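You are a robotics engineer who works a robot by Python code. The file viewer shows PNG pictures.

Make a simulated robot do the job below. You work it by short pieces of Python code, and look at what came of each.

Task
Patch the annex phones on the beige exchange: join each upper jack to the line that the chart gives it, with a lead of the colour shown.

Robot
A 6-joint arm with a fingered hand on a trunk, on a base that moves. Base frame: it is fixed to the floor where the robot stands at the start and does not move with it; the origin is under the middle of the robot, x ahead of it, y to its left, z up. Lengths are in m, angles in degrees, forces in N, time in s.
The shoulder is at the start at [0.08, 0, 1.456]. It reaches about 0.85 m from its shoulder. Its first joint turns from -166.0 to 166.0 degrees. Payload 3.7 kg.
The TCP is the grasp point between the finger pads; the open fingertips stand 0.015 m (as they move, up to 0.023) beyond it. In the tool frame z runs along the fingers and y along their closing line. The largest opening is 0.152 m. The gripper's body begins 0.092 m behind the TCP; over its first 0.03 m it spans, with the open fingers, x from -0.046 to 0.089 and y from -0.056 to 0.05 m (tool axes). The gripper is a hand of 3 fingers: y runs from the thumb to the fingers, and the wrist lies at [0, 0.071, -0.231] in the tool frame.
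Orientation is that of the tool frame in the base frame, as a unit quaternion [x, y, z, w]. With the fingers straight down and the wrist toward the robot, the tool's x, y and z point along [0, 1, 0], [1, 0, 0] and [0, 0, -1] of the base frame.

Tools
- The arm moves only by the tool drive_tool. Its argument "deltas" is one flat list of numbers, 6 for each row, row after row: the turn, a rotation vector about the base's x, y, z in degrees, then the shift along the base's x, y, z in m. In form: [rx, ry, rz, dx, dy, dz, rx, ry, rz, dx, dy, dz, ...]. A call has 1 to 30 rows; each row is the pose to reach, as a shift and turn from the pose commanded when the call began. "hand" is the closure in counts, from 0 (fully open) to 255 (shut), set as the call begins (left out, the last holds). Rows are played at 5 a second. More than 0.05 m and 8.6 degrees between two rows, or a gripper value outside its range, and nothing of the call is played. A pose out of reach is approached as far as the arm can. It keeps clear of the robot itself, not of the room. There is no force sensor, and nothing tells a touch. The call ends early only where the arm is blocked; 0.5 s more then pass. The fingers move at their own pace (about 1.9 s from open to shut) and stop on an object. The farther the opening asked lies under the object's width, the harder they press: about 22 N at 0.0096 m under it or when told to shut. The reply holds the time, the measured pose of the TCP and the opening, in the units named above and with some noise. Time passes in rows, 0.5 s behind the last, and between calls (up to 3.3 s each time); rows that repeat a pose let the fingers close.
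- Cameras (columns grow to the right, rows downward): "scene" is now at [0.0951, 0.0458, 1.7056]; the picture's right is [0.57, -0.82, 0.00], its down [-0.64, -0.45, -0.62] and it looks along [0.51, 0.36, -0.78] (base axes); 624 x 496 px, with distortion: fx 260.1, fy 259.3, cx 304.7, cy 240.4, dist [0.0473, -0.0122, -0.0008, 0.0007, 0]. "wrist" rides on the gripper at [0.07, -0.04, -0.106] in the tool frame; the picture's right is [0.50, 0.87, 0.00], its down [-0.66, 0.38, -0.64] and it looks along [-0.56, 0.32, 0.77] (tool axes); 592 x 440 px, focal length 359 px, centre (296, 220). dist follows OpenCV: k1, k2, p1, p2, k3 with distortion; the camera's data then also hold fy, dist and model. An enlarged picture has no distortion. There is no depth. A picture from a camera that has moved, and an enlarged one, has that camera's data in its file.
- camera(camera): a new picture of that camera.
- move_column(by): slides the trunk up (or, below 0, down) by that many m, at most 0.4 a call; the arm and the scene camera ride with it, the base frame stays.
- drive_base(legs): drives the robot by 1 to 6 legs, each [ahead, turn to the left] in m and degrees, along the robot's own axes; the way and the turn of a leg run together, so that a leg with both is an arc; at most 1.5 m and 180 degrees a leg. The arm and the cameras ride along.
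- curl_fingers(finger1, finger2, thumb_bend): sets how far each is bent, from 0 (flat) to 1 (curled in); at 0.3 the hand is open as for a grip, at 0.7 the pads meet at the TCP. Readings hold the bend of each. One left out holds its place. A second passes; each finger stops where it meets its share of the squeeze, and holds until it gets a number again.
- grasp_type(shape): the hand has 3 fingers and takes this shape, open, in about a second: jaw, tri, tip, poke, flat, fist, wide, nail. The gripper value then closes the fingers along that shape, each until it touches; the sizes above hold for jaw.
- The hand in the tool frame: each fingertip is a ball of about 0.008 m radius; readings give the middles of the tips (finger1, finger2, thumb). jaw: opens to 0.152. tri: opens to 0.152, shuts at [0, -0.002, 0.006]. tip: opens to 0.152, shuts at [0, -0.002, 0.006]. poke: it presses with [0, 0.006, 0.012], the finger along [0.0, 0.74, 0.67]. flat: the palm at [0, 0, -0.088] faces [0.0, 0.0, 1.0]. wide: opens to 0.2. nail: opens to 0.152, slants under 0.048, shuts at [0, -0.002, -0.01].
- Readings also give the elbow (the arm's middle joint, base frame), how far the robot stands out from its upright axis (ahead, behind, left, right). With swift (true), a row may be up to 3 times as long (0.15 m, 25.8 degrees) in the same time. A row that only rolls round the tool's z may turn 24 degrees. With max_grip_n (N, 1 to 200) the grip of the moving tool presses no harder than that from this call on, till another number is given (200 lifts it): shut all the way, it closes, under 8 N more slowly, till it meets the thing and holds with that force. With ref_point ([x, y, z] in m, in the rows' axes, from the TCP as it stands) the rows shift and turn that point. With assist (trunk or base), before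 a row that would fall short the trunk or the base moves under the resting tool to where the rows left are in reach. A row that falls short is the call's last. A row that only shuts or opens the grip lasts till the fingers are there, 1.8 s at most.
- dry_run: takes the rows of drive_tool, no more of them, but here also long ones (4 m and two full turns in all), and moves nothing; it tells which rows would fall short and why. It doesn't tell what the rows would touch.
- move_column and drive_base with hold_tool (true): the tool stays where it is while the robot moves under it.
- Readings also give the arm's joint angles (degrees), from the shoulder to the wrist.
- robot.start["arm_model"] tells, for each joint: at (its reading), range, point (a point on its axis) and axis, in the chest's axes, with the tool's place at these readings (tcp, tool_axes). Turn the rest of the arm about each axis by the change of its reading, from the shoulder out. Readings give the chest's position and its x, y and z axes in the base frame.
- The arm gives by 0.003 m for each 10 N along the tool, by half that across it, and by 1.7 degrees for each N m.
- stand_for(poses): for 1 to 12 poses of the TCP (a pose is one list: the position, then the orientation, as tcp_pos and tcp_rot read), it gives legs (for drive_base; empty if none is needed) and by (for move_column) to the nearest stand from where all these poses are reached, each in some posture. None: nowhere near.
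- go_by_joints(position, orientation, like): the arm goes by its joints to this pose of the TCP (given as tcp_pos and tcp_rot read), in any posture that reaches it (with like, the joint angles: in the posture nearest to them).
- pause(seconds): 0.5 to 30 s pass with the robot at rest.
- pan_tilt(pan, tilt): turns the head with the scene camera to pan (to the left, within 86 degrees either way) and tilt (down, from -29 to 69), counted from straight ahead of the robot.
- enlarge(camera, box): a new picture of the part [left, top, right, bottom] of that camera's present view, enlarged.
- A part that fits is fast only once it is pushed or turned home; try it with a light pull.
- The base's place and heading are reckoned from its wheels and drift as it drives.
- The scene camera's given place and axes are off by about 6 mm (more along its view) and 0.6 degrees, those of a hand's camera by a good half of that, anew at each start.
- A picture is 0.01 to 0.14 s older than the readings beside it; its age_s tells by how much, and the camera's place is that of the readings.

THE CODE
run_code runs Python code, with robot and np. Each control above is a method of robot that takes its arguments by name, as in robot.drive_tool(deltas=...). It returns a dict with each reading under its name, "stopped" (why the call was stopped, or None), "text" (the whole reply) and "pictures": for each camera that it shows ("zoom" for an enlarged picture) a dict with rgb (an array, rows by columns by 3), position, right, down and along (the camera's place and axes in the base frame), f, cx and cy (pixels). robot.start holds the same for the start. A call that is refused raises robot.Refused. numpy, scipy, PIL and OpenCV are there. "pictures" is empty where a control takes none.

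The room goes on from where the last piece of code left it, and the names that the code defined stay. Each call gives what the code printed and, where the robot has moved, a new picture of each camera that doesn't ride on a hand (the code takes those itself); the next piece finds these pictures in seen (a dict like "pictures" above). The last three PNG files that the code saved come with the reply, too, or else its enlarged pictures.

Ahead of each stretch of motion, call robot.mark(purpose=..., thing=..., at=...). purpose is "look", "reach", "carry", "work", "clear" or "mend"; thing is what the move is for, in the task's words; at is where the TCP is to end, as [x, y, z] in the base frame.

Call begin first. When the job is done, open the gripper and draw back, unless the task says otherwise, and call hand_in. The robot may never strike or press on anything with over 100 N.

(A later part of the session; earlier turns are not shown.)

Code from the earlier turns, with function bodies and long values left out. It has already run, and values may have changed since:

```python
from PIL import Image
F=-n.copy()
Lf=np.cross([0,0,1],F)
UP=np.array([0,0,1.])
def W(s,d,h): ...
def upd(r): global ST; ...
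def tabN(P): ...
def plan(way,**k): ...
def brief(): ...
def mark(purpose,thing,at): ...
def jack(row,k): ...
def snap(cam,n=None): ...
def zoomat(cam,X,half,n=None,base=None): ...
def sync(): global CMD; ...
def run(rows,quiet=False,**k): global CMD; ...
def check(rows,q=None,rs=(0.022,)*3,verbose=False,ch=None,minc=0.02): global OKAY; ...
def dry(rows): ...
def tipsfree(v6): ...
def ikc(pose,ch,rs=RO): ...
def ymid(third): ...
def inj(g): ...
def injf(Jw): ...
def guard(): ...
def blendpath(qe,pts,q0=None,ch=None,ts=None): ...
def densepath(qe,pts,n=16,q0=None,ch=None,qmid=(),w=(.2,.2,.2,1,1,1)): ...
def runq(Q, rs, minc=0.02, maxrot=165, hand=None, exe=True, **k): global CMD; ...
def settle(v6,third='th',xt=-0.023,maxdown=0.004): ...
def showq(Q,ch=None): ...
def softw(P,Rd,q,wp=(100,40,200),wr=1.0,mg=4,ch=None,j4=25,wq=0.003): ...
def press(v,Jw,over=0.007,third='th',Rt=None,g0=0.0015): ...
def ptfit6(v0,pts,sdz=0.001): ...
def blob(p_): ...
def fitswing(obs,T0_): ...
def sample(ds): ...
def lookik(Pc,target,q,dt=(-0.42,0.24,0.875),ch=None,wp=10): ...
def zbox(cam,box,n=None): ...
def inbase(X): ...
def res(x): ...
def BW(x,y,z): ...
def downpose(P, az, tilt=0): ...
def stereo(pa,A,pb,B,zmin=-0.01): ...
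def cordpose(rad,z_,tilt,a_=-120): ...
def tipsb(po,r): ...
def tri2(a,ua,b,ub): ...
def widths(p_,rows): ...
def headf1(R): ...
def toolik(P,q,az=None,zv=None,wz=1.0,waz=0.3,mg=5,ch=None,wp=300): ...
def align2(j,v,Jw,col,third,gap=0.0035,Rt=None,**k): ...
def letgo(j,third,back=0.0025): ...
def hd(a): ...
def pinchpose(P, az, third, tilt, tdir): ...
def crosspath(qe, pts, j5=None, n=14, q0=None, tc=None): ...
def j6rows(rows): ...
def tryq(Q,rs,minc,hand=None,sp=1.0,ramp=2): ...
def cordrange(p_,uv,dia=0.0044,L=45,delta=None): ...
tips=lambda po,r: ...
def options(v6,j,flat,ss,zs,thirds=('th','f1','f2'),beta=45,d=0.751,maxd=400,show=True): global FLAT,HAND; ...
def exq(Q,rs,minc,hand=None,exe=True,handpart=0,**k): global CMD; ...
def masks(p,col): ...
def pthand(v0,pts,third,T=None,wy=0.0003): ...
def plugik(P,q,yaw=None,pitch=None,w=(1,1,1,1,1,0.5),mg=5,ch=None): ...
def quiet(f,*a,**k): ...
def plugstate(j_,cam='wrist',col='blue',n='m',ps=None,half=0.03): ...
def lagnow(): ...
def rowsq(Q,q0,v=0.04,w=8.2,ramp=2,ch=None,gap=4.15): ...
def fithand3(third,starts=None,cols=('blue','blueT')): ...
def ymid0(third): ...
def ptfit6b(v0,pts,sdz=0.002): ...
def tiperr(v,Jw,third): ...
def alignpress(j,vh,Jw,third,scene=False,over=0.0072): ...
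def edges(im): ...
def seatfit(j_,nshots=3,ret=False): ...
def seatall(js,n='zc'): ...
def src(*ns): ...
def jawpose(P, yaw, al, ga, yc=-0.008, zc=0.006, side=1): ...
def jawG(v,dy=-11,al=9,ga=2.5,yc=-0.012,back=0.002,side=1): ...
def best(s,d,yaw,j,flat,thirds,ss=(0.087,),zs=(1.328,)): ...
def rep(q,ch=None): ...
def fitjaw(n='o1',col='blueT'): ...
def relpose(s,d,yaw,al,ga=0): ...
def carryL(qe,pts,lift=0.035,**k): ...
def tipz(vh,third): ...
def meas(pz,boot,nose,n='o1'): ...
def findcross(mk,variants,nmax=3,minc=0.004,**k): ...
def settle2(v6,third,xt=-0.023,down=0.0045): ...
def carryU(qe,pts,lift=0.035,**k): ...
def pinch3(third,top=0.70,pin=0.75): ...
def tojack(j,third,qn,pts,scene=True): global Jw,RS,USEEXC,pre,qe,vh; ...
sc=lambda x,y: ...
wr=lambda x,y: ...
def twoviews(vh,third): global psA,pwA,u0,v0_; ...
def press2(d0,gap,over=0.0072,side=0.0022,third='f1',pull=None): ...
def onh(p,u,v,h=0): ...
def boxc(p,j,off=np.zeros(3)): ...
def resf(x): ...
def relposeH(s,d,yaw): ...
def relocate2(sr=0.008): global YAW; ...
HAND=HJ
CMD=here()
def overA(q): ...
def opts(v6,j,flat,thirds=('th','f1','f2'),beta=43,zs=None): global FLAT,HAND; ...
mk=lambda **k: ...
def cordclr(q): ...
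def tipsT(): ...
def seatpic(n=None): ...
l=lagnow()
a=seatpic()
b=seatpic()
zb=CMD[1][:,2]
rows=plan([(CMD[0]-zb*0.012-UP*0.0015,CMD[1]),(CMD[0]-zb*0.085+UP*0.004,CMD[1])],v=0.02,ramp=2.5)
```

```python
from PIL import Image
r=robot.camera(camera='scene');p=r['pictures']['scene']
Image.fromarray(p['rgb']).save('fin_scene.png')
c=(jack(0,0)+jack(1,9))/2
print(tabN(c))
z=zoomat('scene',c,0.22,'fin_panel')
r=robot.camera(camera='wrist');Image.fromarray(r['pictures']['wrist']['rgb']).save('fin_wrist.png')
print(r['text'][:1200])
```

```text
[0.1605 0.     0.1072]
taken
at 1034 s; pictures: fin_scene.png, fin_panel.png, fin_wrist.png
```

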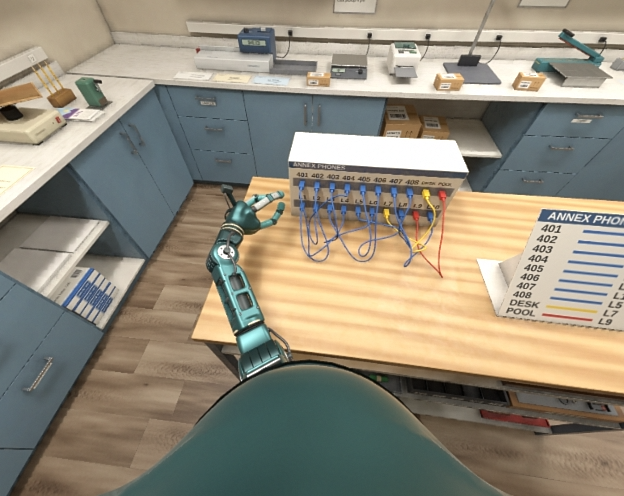

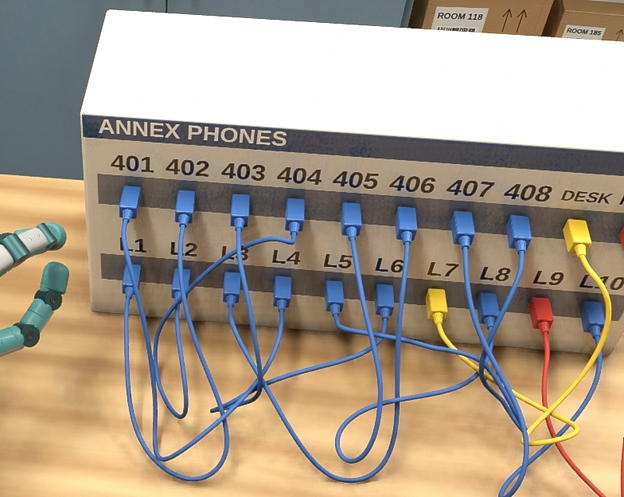

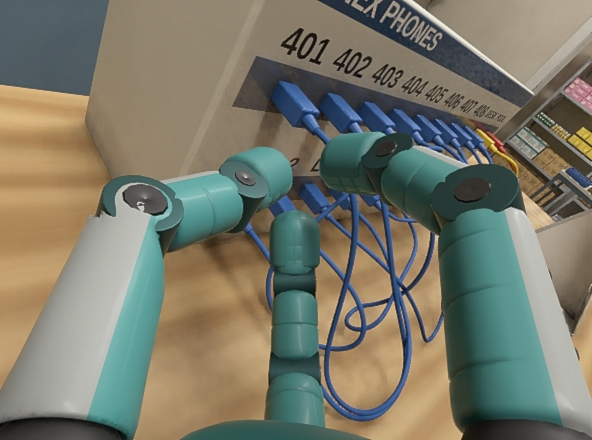

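```python
R=CMD[1]
def tdir(v): return tabN(CMD[0]+v)-tabN(CMD[0])
print('x',tdir(R[:,0]).round(2),'y',tdir(R[:,1]).round(2),'z',tdir(R[:,2]).round(2))
for tgt in [(-0.12,0.17,0.2),(-0.13,0.16,0.22),(-0.11,0.19,0.22)]:
    pos=W(*tgt)
    rows=plan([(pos,CMD[1])],v=0.02,ramp=2.5)
    check(rows,rs=(0.084,)*3);print(tgt,OKAY,dry(rows),len(rows))
    for nm,t in dict(f1=[0.073,0.042,0.006],f2=[-0.073,0.042,0.006],th=[0,-0.084,0.006]).items():
        print(nm,tabN(CMD[0]+R@np.array(t)).round(3),tabN(pos+R@np.array(t)).round(3))
```

```text
x [ 0.   -0.01  1.  ] y [0.78 0.63 0.01] z [ 0.63 -0.78 -0.01]
OK [] rows 8 ikerr 0.0000 margin 20 (0, 5) maxstep 3 q_end [-41.  20.  96. -66. -52. 145.] {'table': (0.078, 'fing', 0), 'plugs': (0.072, 'tip', 0)}
(-0.12, 0.17, 0.2) True True 8
f1 [-0.029  0.11   0.232] [-0.083  0.191  0.273]
f2 [-0.029  0.113  0.086] [-0.084  0.193  0.127]
th [-0.127  0.032  0.158] [-0.182  0.113  0.199]
OK [] rows 9 ikerr 0.0000 margin 20 (0, 5) maxstep 3 q_end [-41.  24.  95. -64. -53. 142.] {'table': (0.079, 'fing', 0), 'plugs': (0.072, 'tip', 0)}
(-0.13, 0.16, 0.22) True True 9
f1 [-0.029  0.11   0.232] [-0.093  0.181  0.293]
f2 [-0.029  0.113  0.086] [-0.094  0.183  0.147]
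th [-0.127  0.032  0.158] [-0.192  0.103  0.219]
OK [] rows 9 ikerr 0.0000 margin 20 (0, 5) maxstep 4 q_end [-42.  18. 104. -63. -55. 139.] {'table': (0.079, 'fing', 0), 'plugs': (0.072, 'tip', 0)}
(-0.11, 0.19, 0.22) True True 9
f1 [-0.029  0.11   0.232] [-0.073  0.211  0.293]
f2 [-0.029  0.113  0.086] [-0.074  0.213  0.147]
th [-0.127  0.032  0.158] [-0.172  0.133  0.219]
at 1034 s; pictures: scene
```

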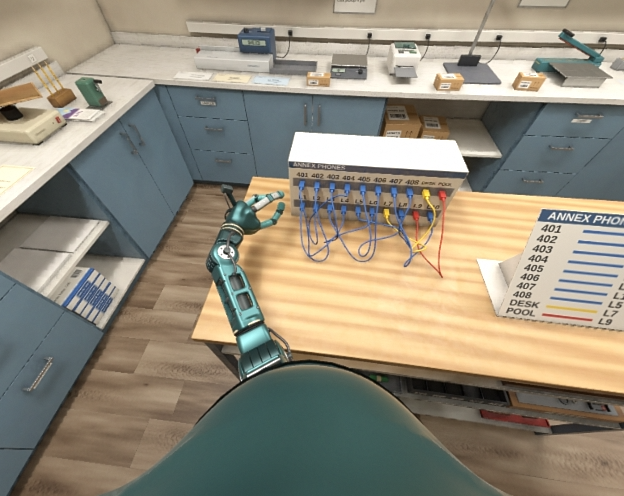

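```python
pos=W(-0.12,0.18,0.22)
rows=plan([(pos,CMD[1])],v=0.02,ramp=2.5)
check(rows,rs=(0.084,)*3);assert OKAY and dry(rows)
mark('clear','the patched leads on the beige exchange',pos)
r=run(rows,hand=0)
print(r['text'][:700])
r=robot.camera(camera='wrist');Image.fromarray(r['pictures']['wrist']['rgb']).save('fin_wrist.png')
z=zoomat('wrist',(jack(0,0)+jack(1,9))/2,0.2,'fin_wz')
z=zoomat('scene',(jack(0,0)+jack(1,9))/2+np.array([0,0,-0.04]),0.26,'fin_panel')
```

```text
OK [] rows 9 ikerr 0.0000 margin 20 (0, 5) maxstep 3 q_end [-42.  20. 100. -64. -55. 140.] {'table': (0.079, 'fing', 0), 'plugs': (0.072, 'tip', 0)}
t 1036.3 stop None tcp(s,d,h) [-121.   179.5  219.7] err(s,d,h) [-1.  -0.5 -0.3] rot err [-0.12  0.01  0.2 ] q [-41.9  20.3 100.6 -63.4 -54.6 140.2] chest z 1.3282 w 0.1515 r [84.1 84.3 84.8] bend [0.3, 0.3, 0.3]
time_s: 1036.3
tcp_pos: [0.7348, 0.755, 1.1212]
tcp_rot: [0.687, -0.185, 0.677, 0.189]
gripper_width: 0.1515
shape: jaw
bend: [0.3, 0.3, 0.3]
fingertips: [[0.0728, 0.0422, 0.0057], [-0.0729, 0.0423, 0.0071], [0.0, -0.0848, 0.0059]]
joint angles: [-41.9, 20.3, 0.0, 100.6, -63.4, -54.6, 140.2]
elbow: [0.3656, 0.6114, 1.0195]
joints allow a turn about the tool's z of: [20.0, -100.0]
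trunk travel left (down, up): [-0.689, 0.151]
robot x, y, heading: [0.2026, 0.4607, 13.8]
stands out: [0.662, 0.268, 0.318, 0.304]
chest position: [0.2016, 0.4653, 1.3282]
chest axes: [[0.9701, 0.2428, 0.0], [-0.2428, 0.9701, -0.0002], [-0.0001, 0.0002, 1.0]]
head pan, tilt: [0.1, 52.0]
at 1036 s; pictures: scene, fin_wrist.png, fin_wz.png, fin_panel.png
```

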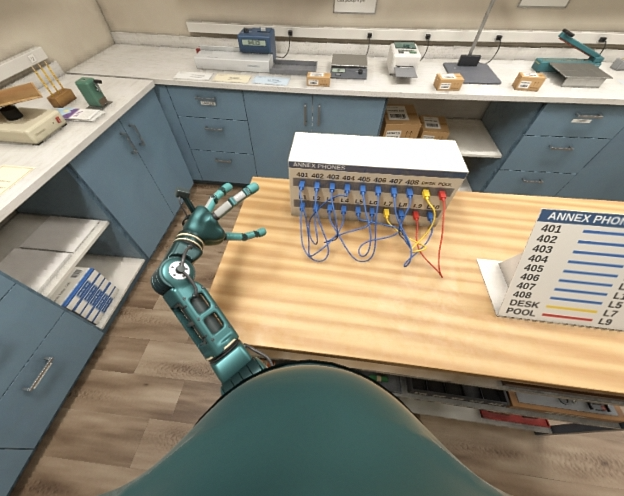

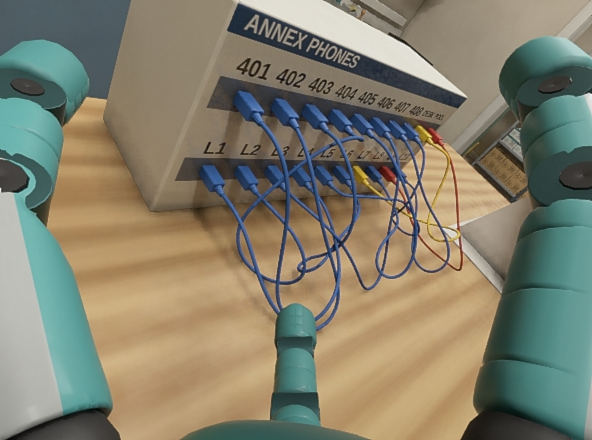

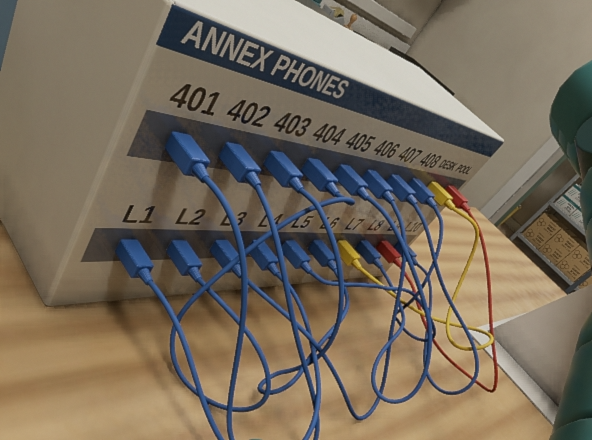

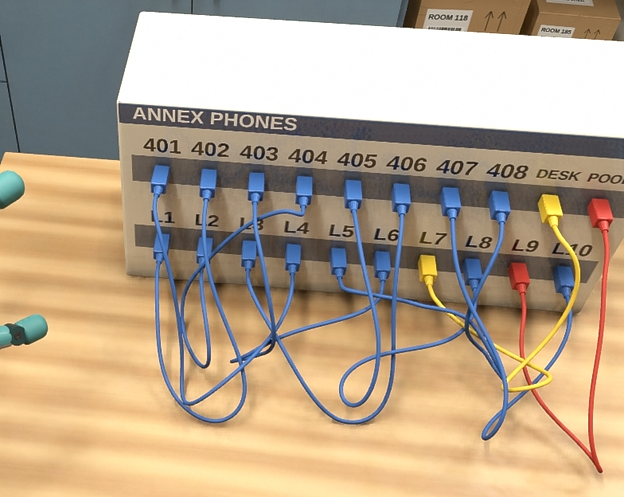

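```python
def zz(cam,X,h):
    zoomat(cam,X,h,'tmpz');return np.array(Image.open('tmpz.png').convert('RGB'))
a=[zz('wrist',(jack(0,k)+jack(1,k))/2+ (W(0,0.012,0)-W(0,0,0)),0.06) for k in (1,4,8)]
Image.fromarray(np.hstack(a)).save('fw.png')
b=[zz('scene',(jack(0,k)+jack(1,k))/2+ (W(0,0.012,0)-W(0,0,0)),0.075) for k in (1,4,8)]
Image.fromarray(np.hstack(b)).save('fs.png')
import os;os.remove('tmpz.png')
```

```text
at 1036 s; pictures: fw.png, fs.png
```

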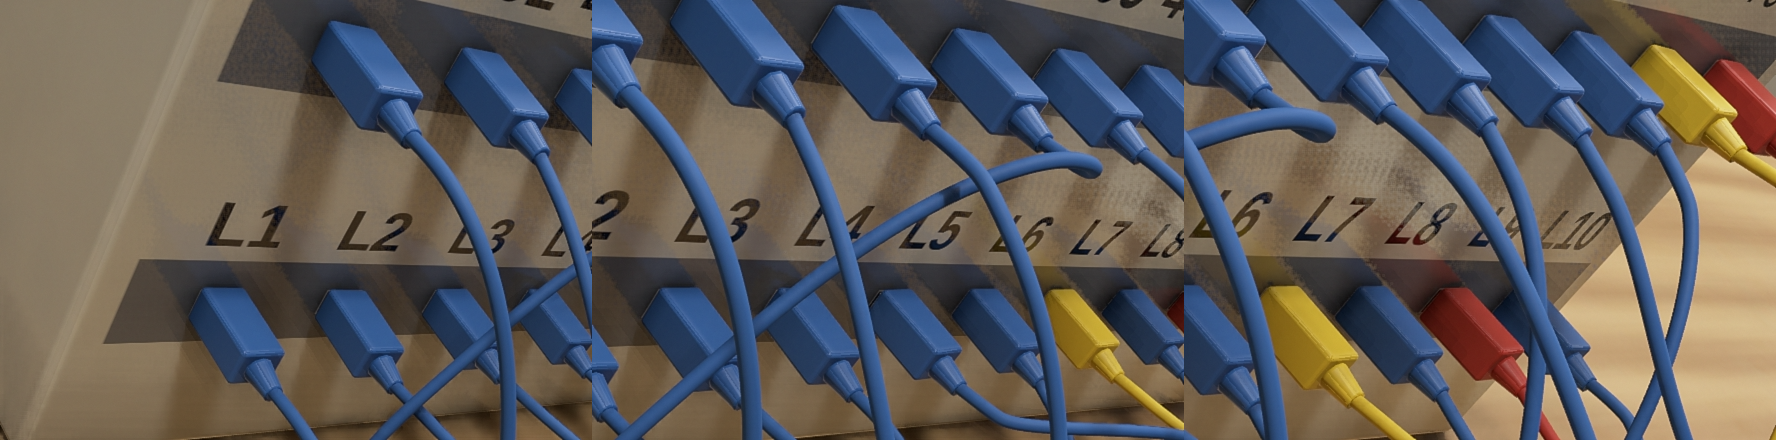

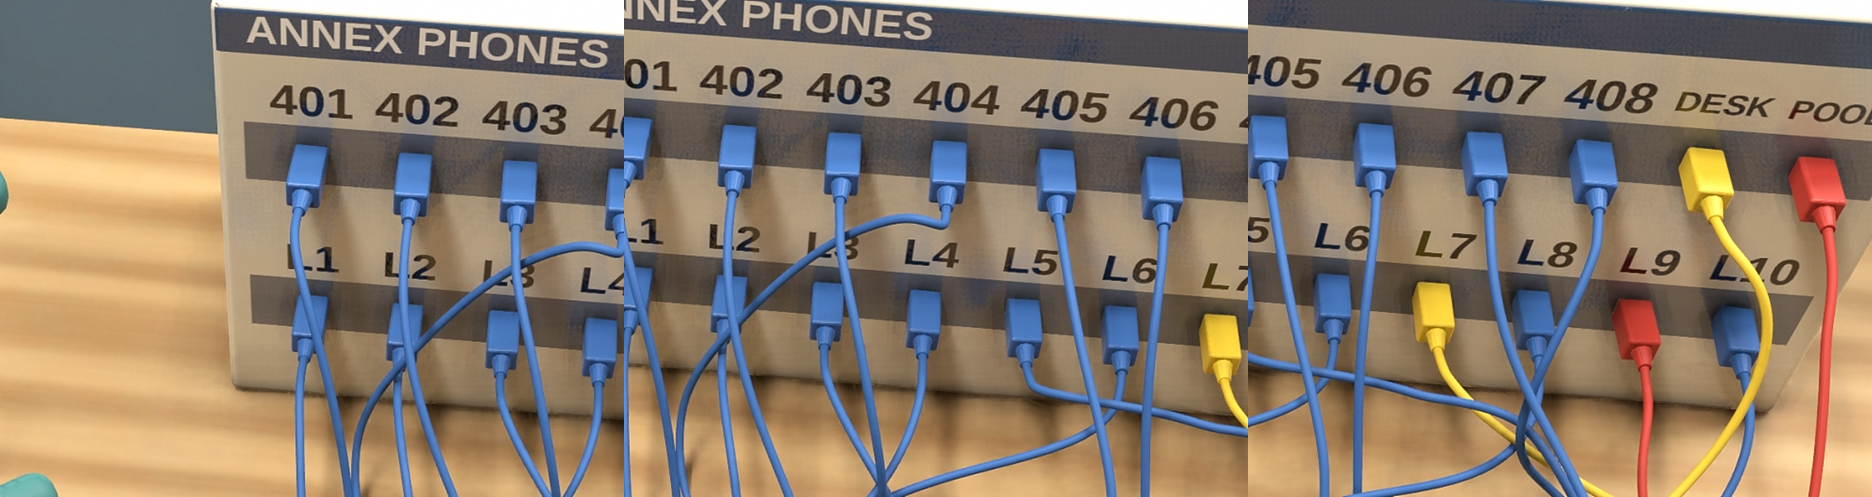

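Request:
hand_in()

```text
Handed in.
```

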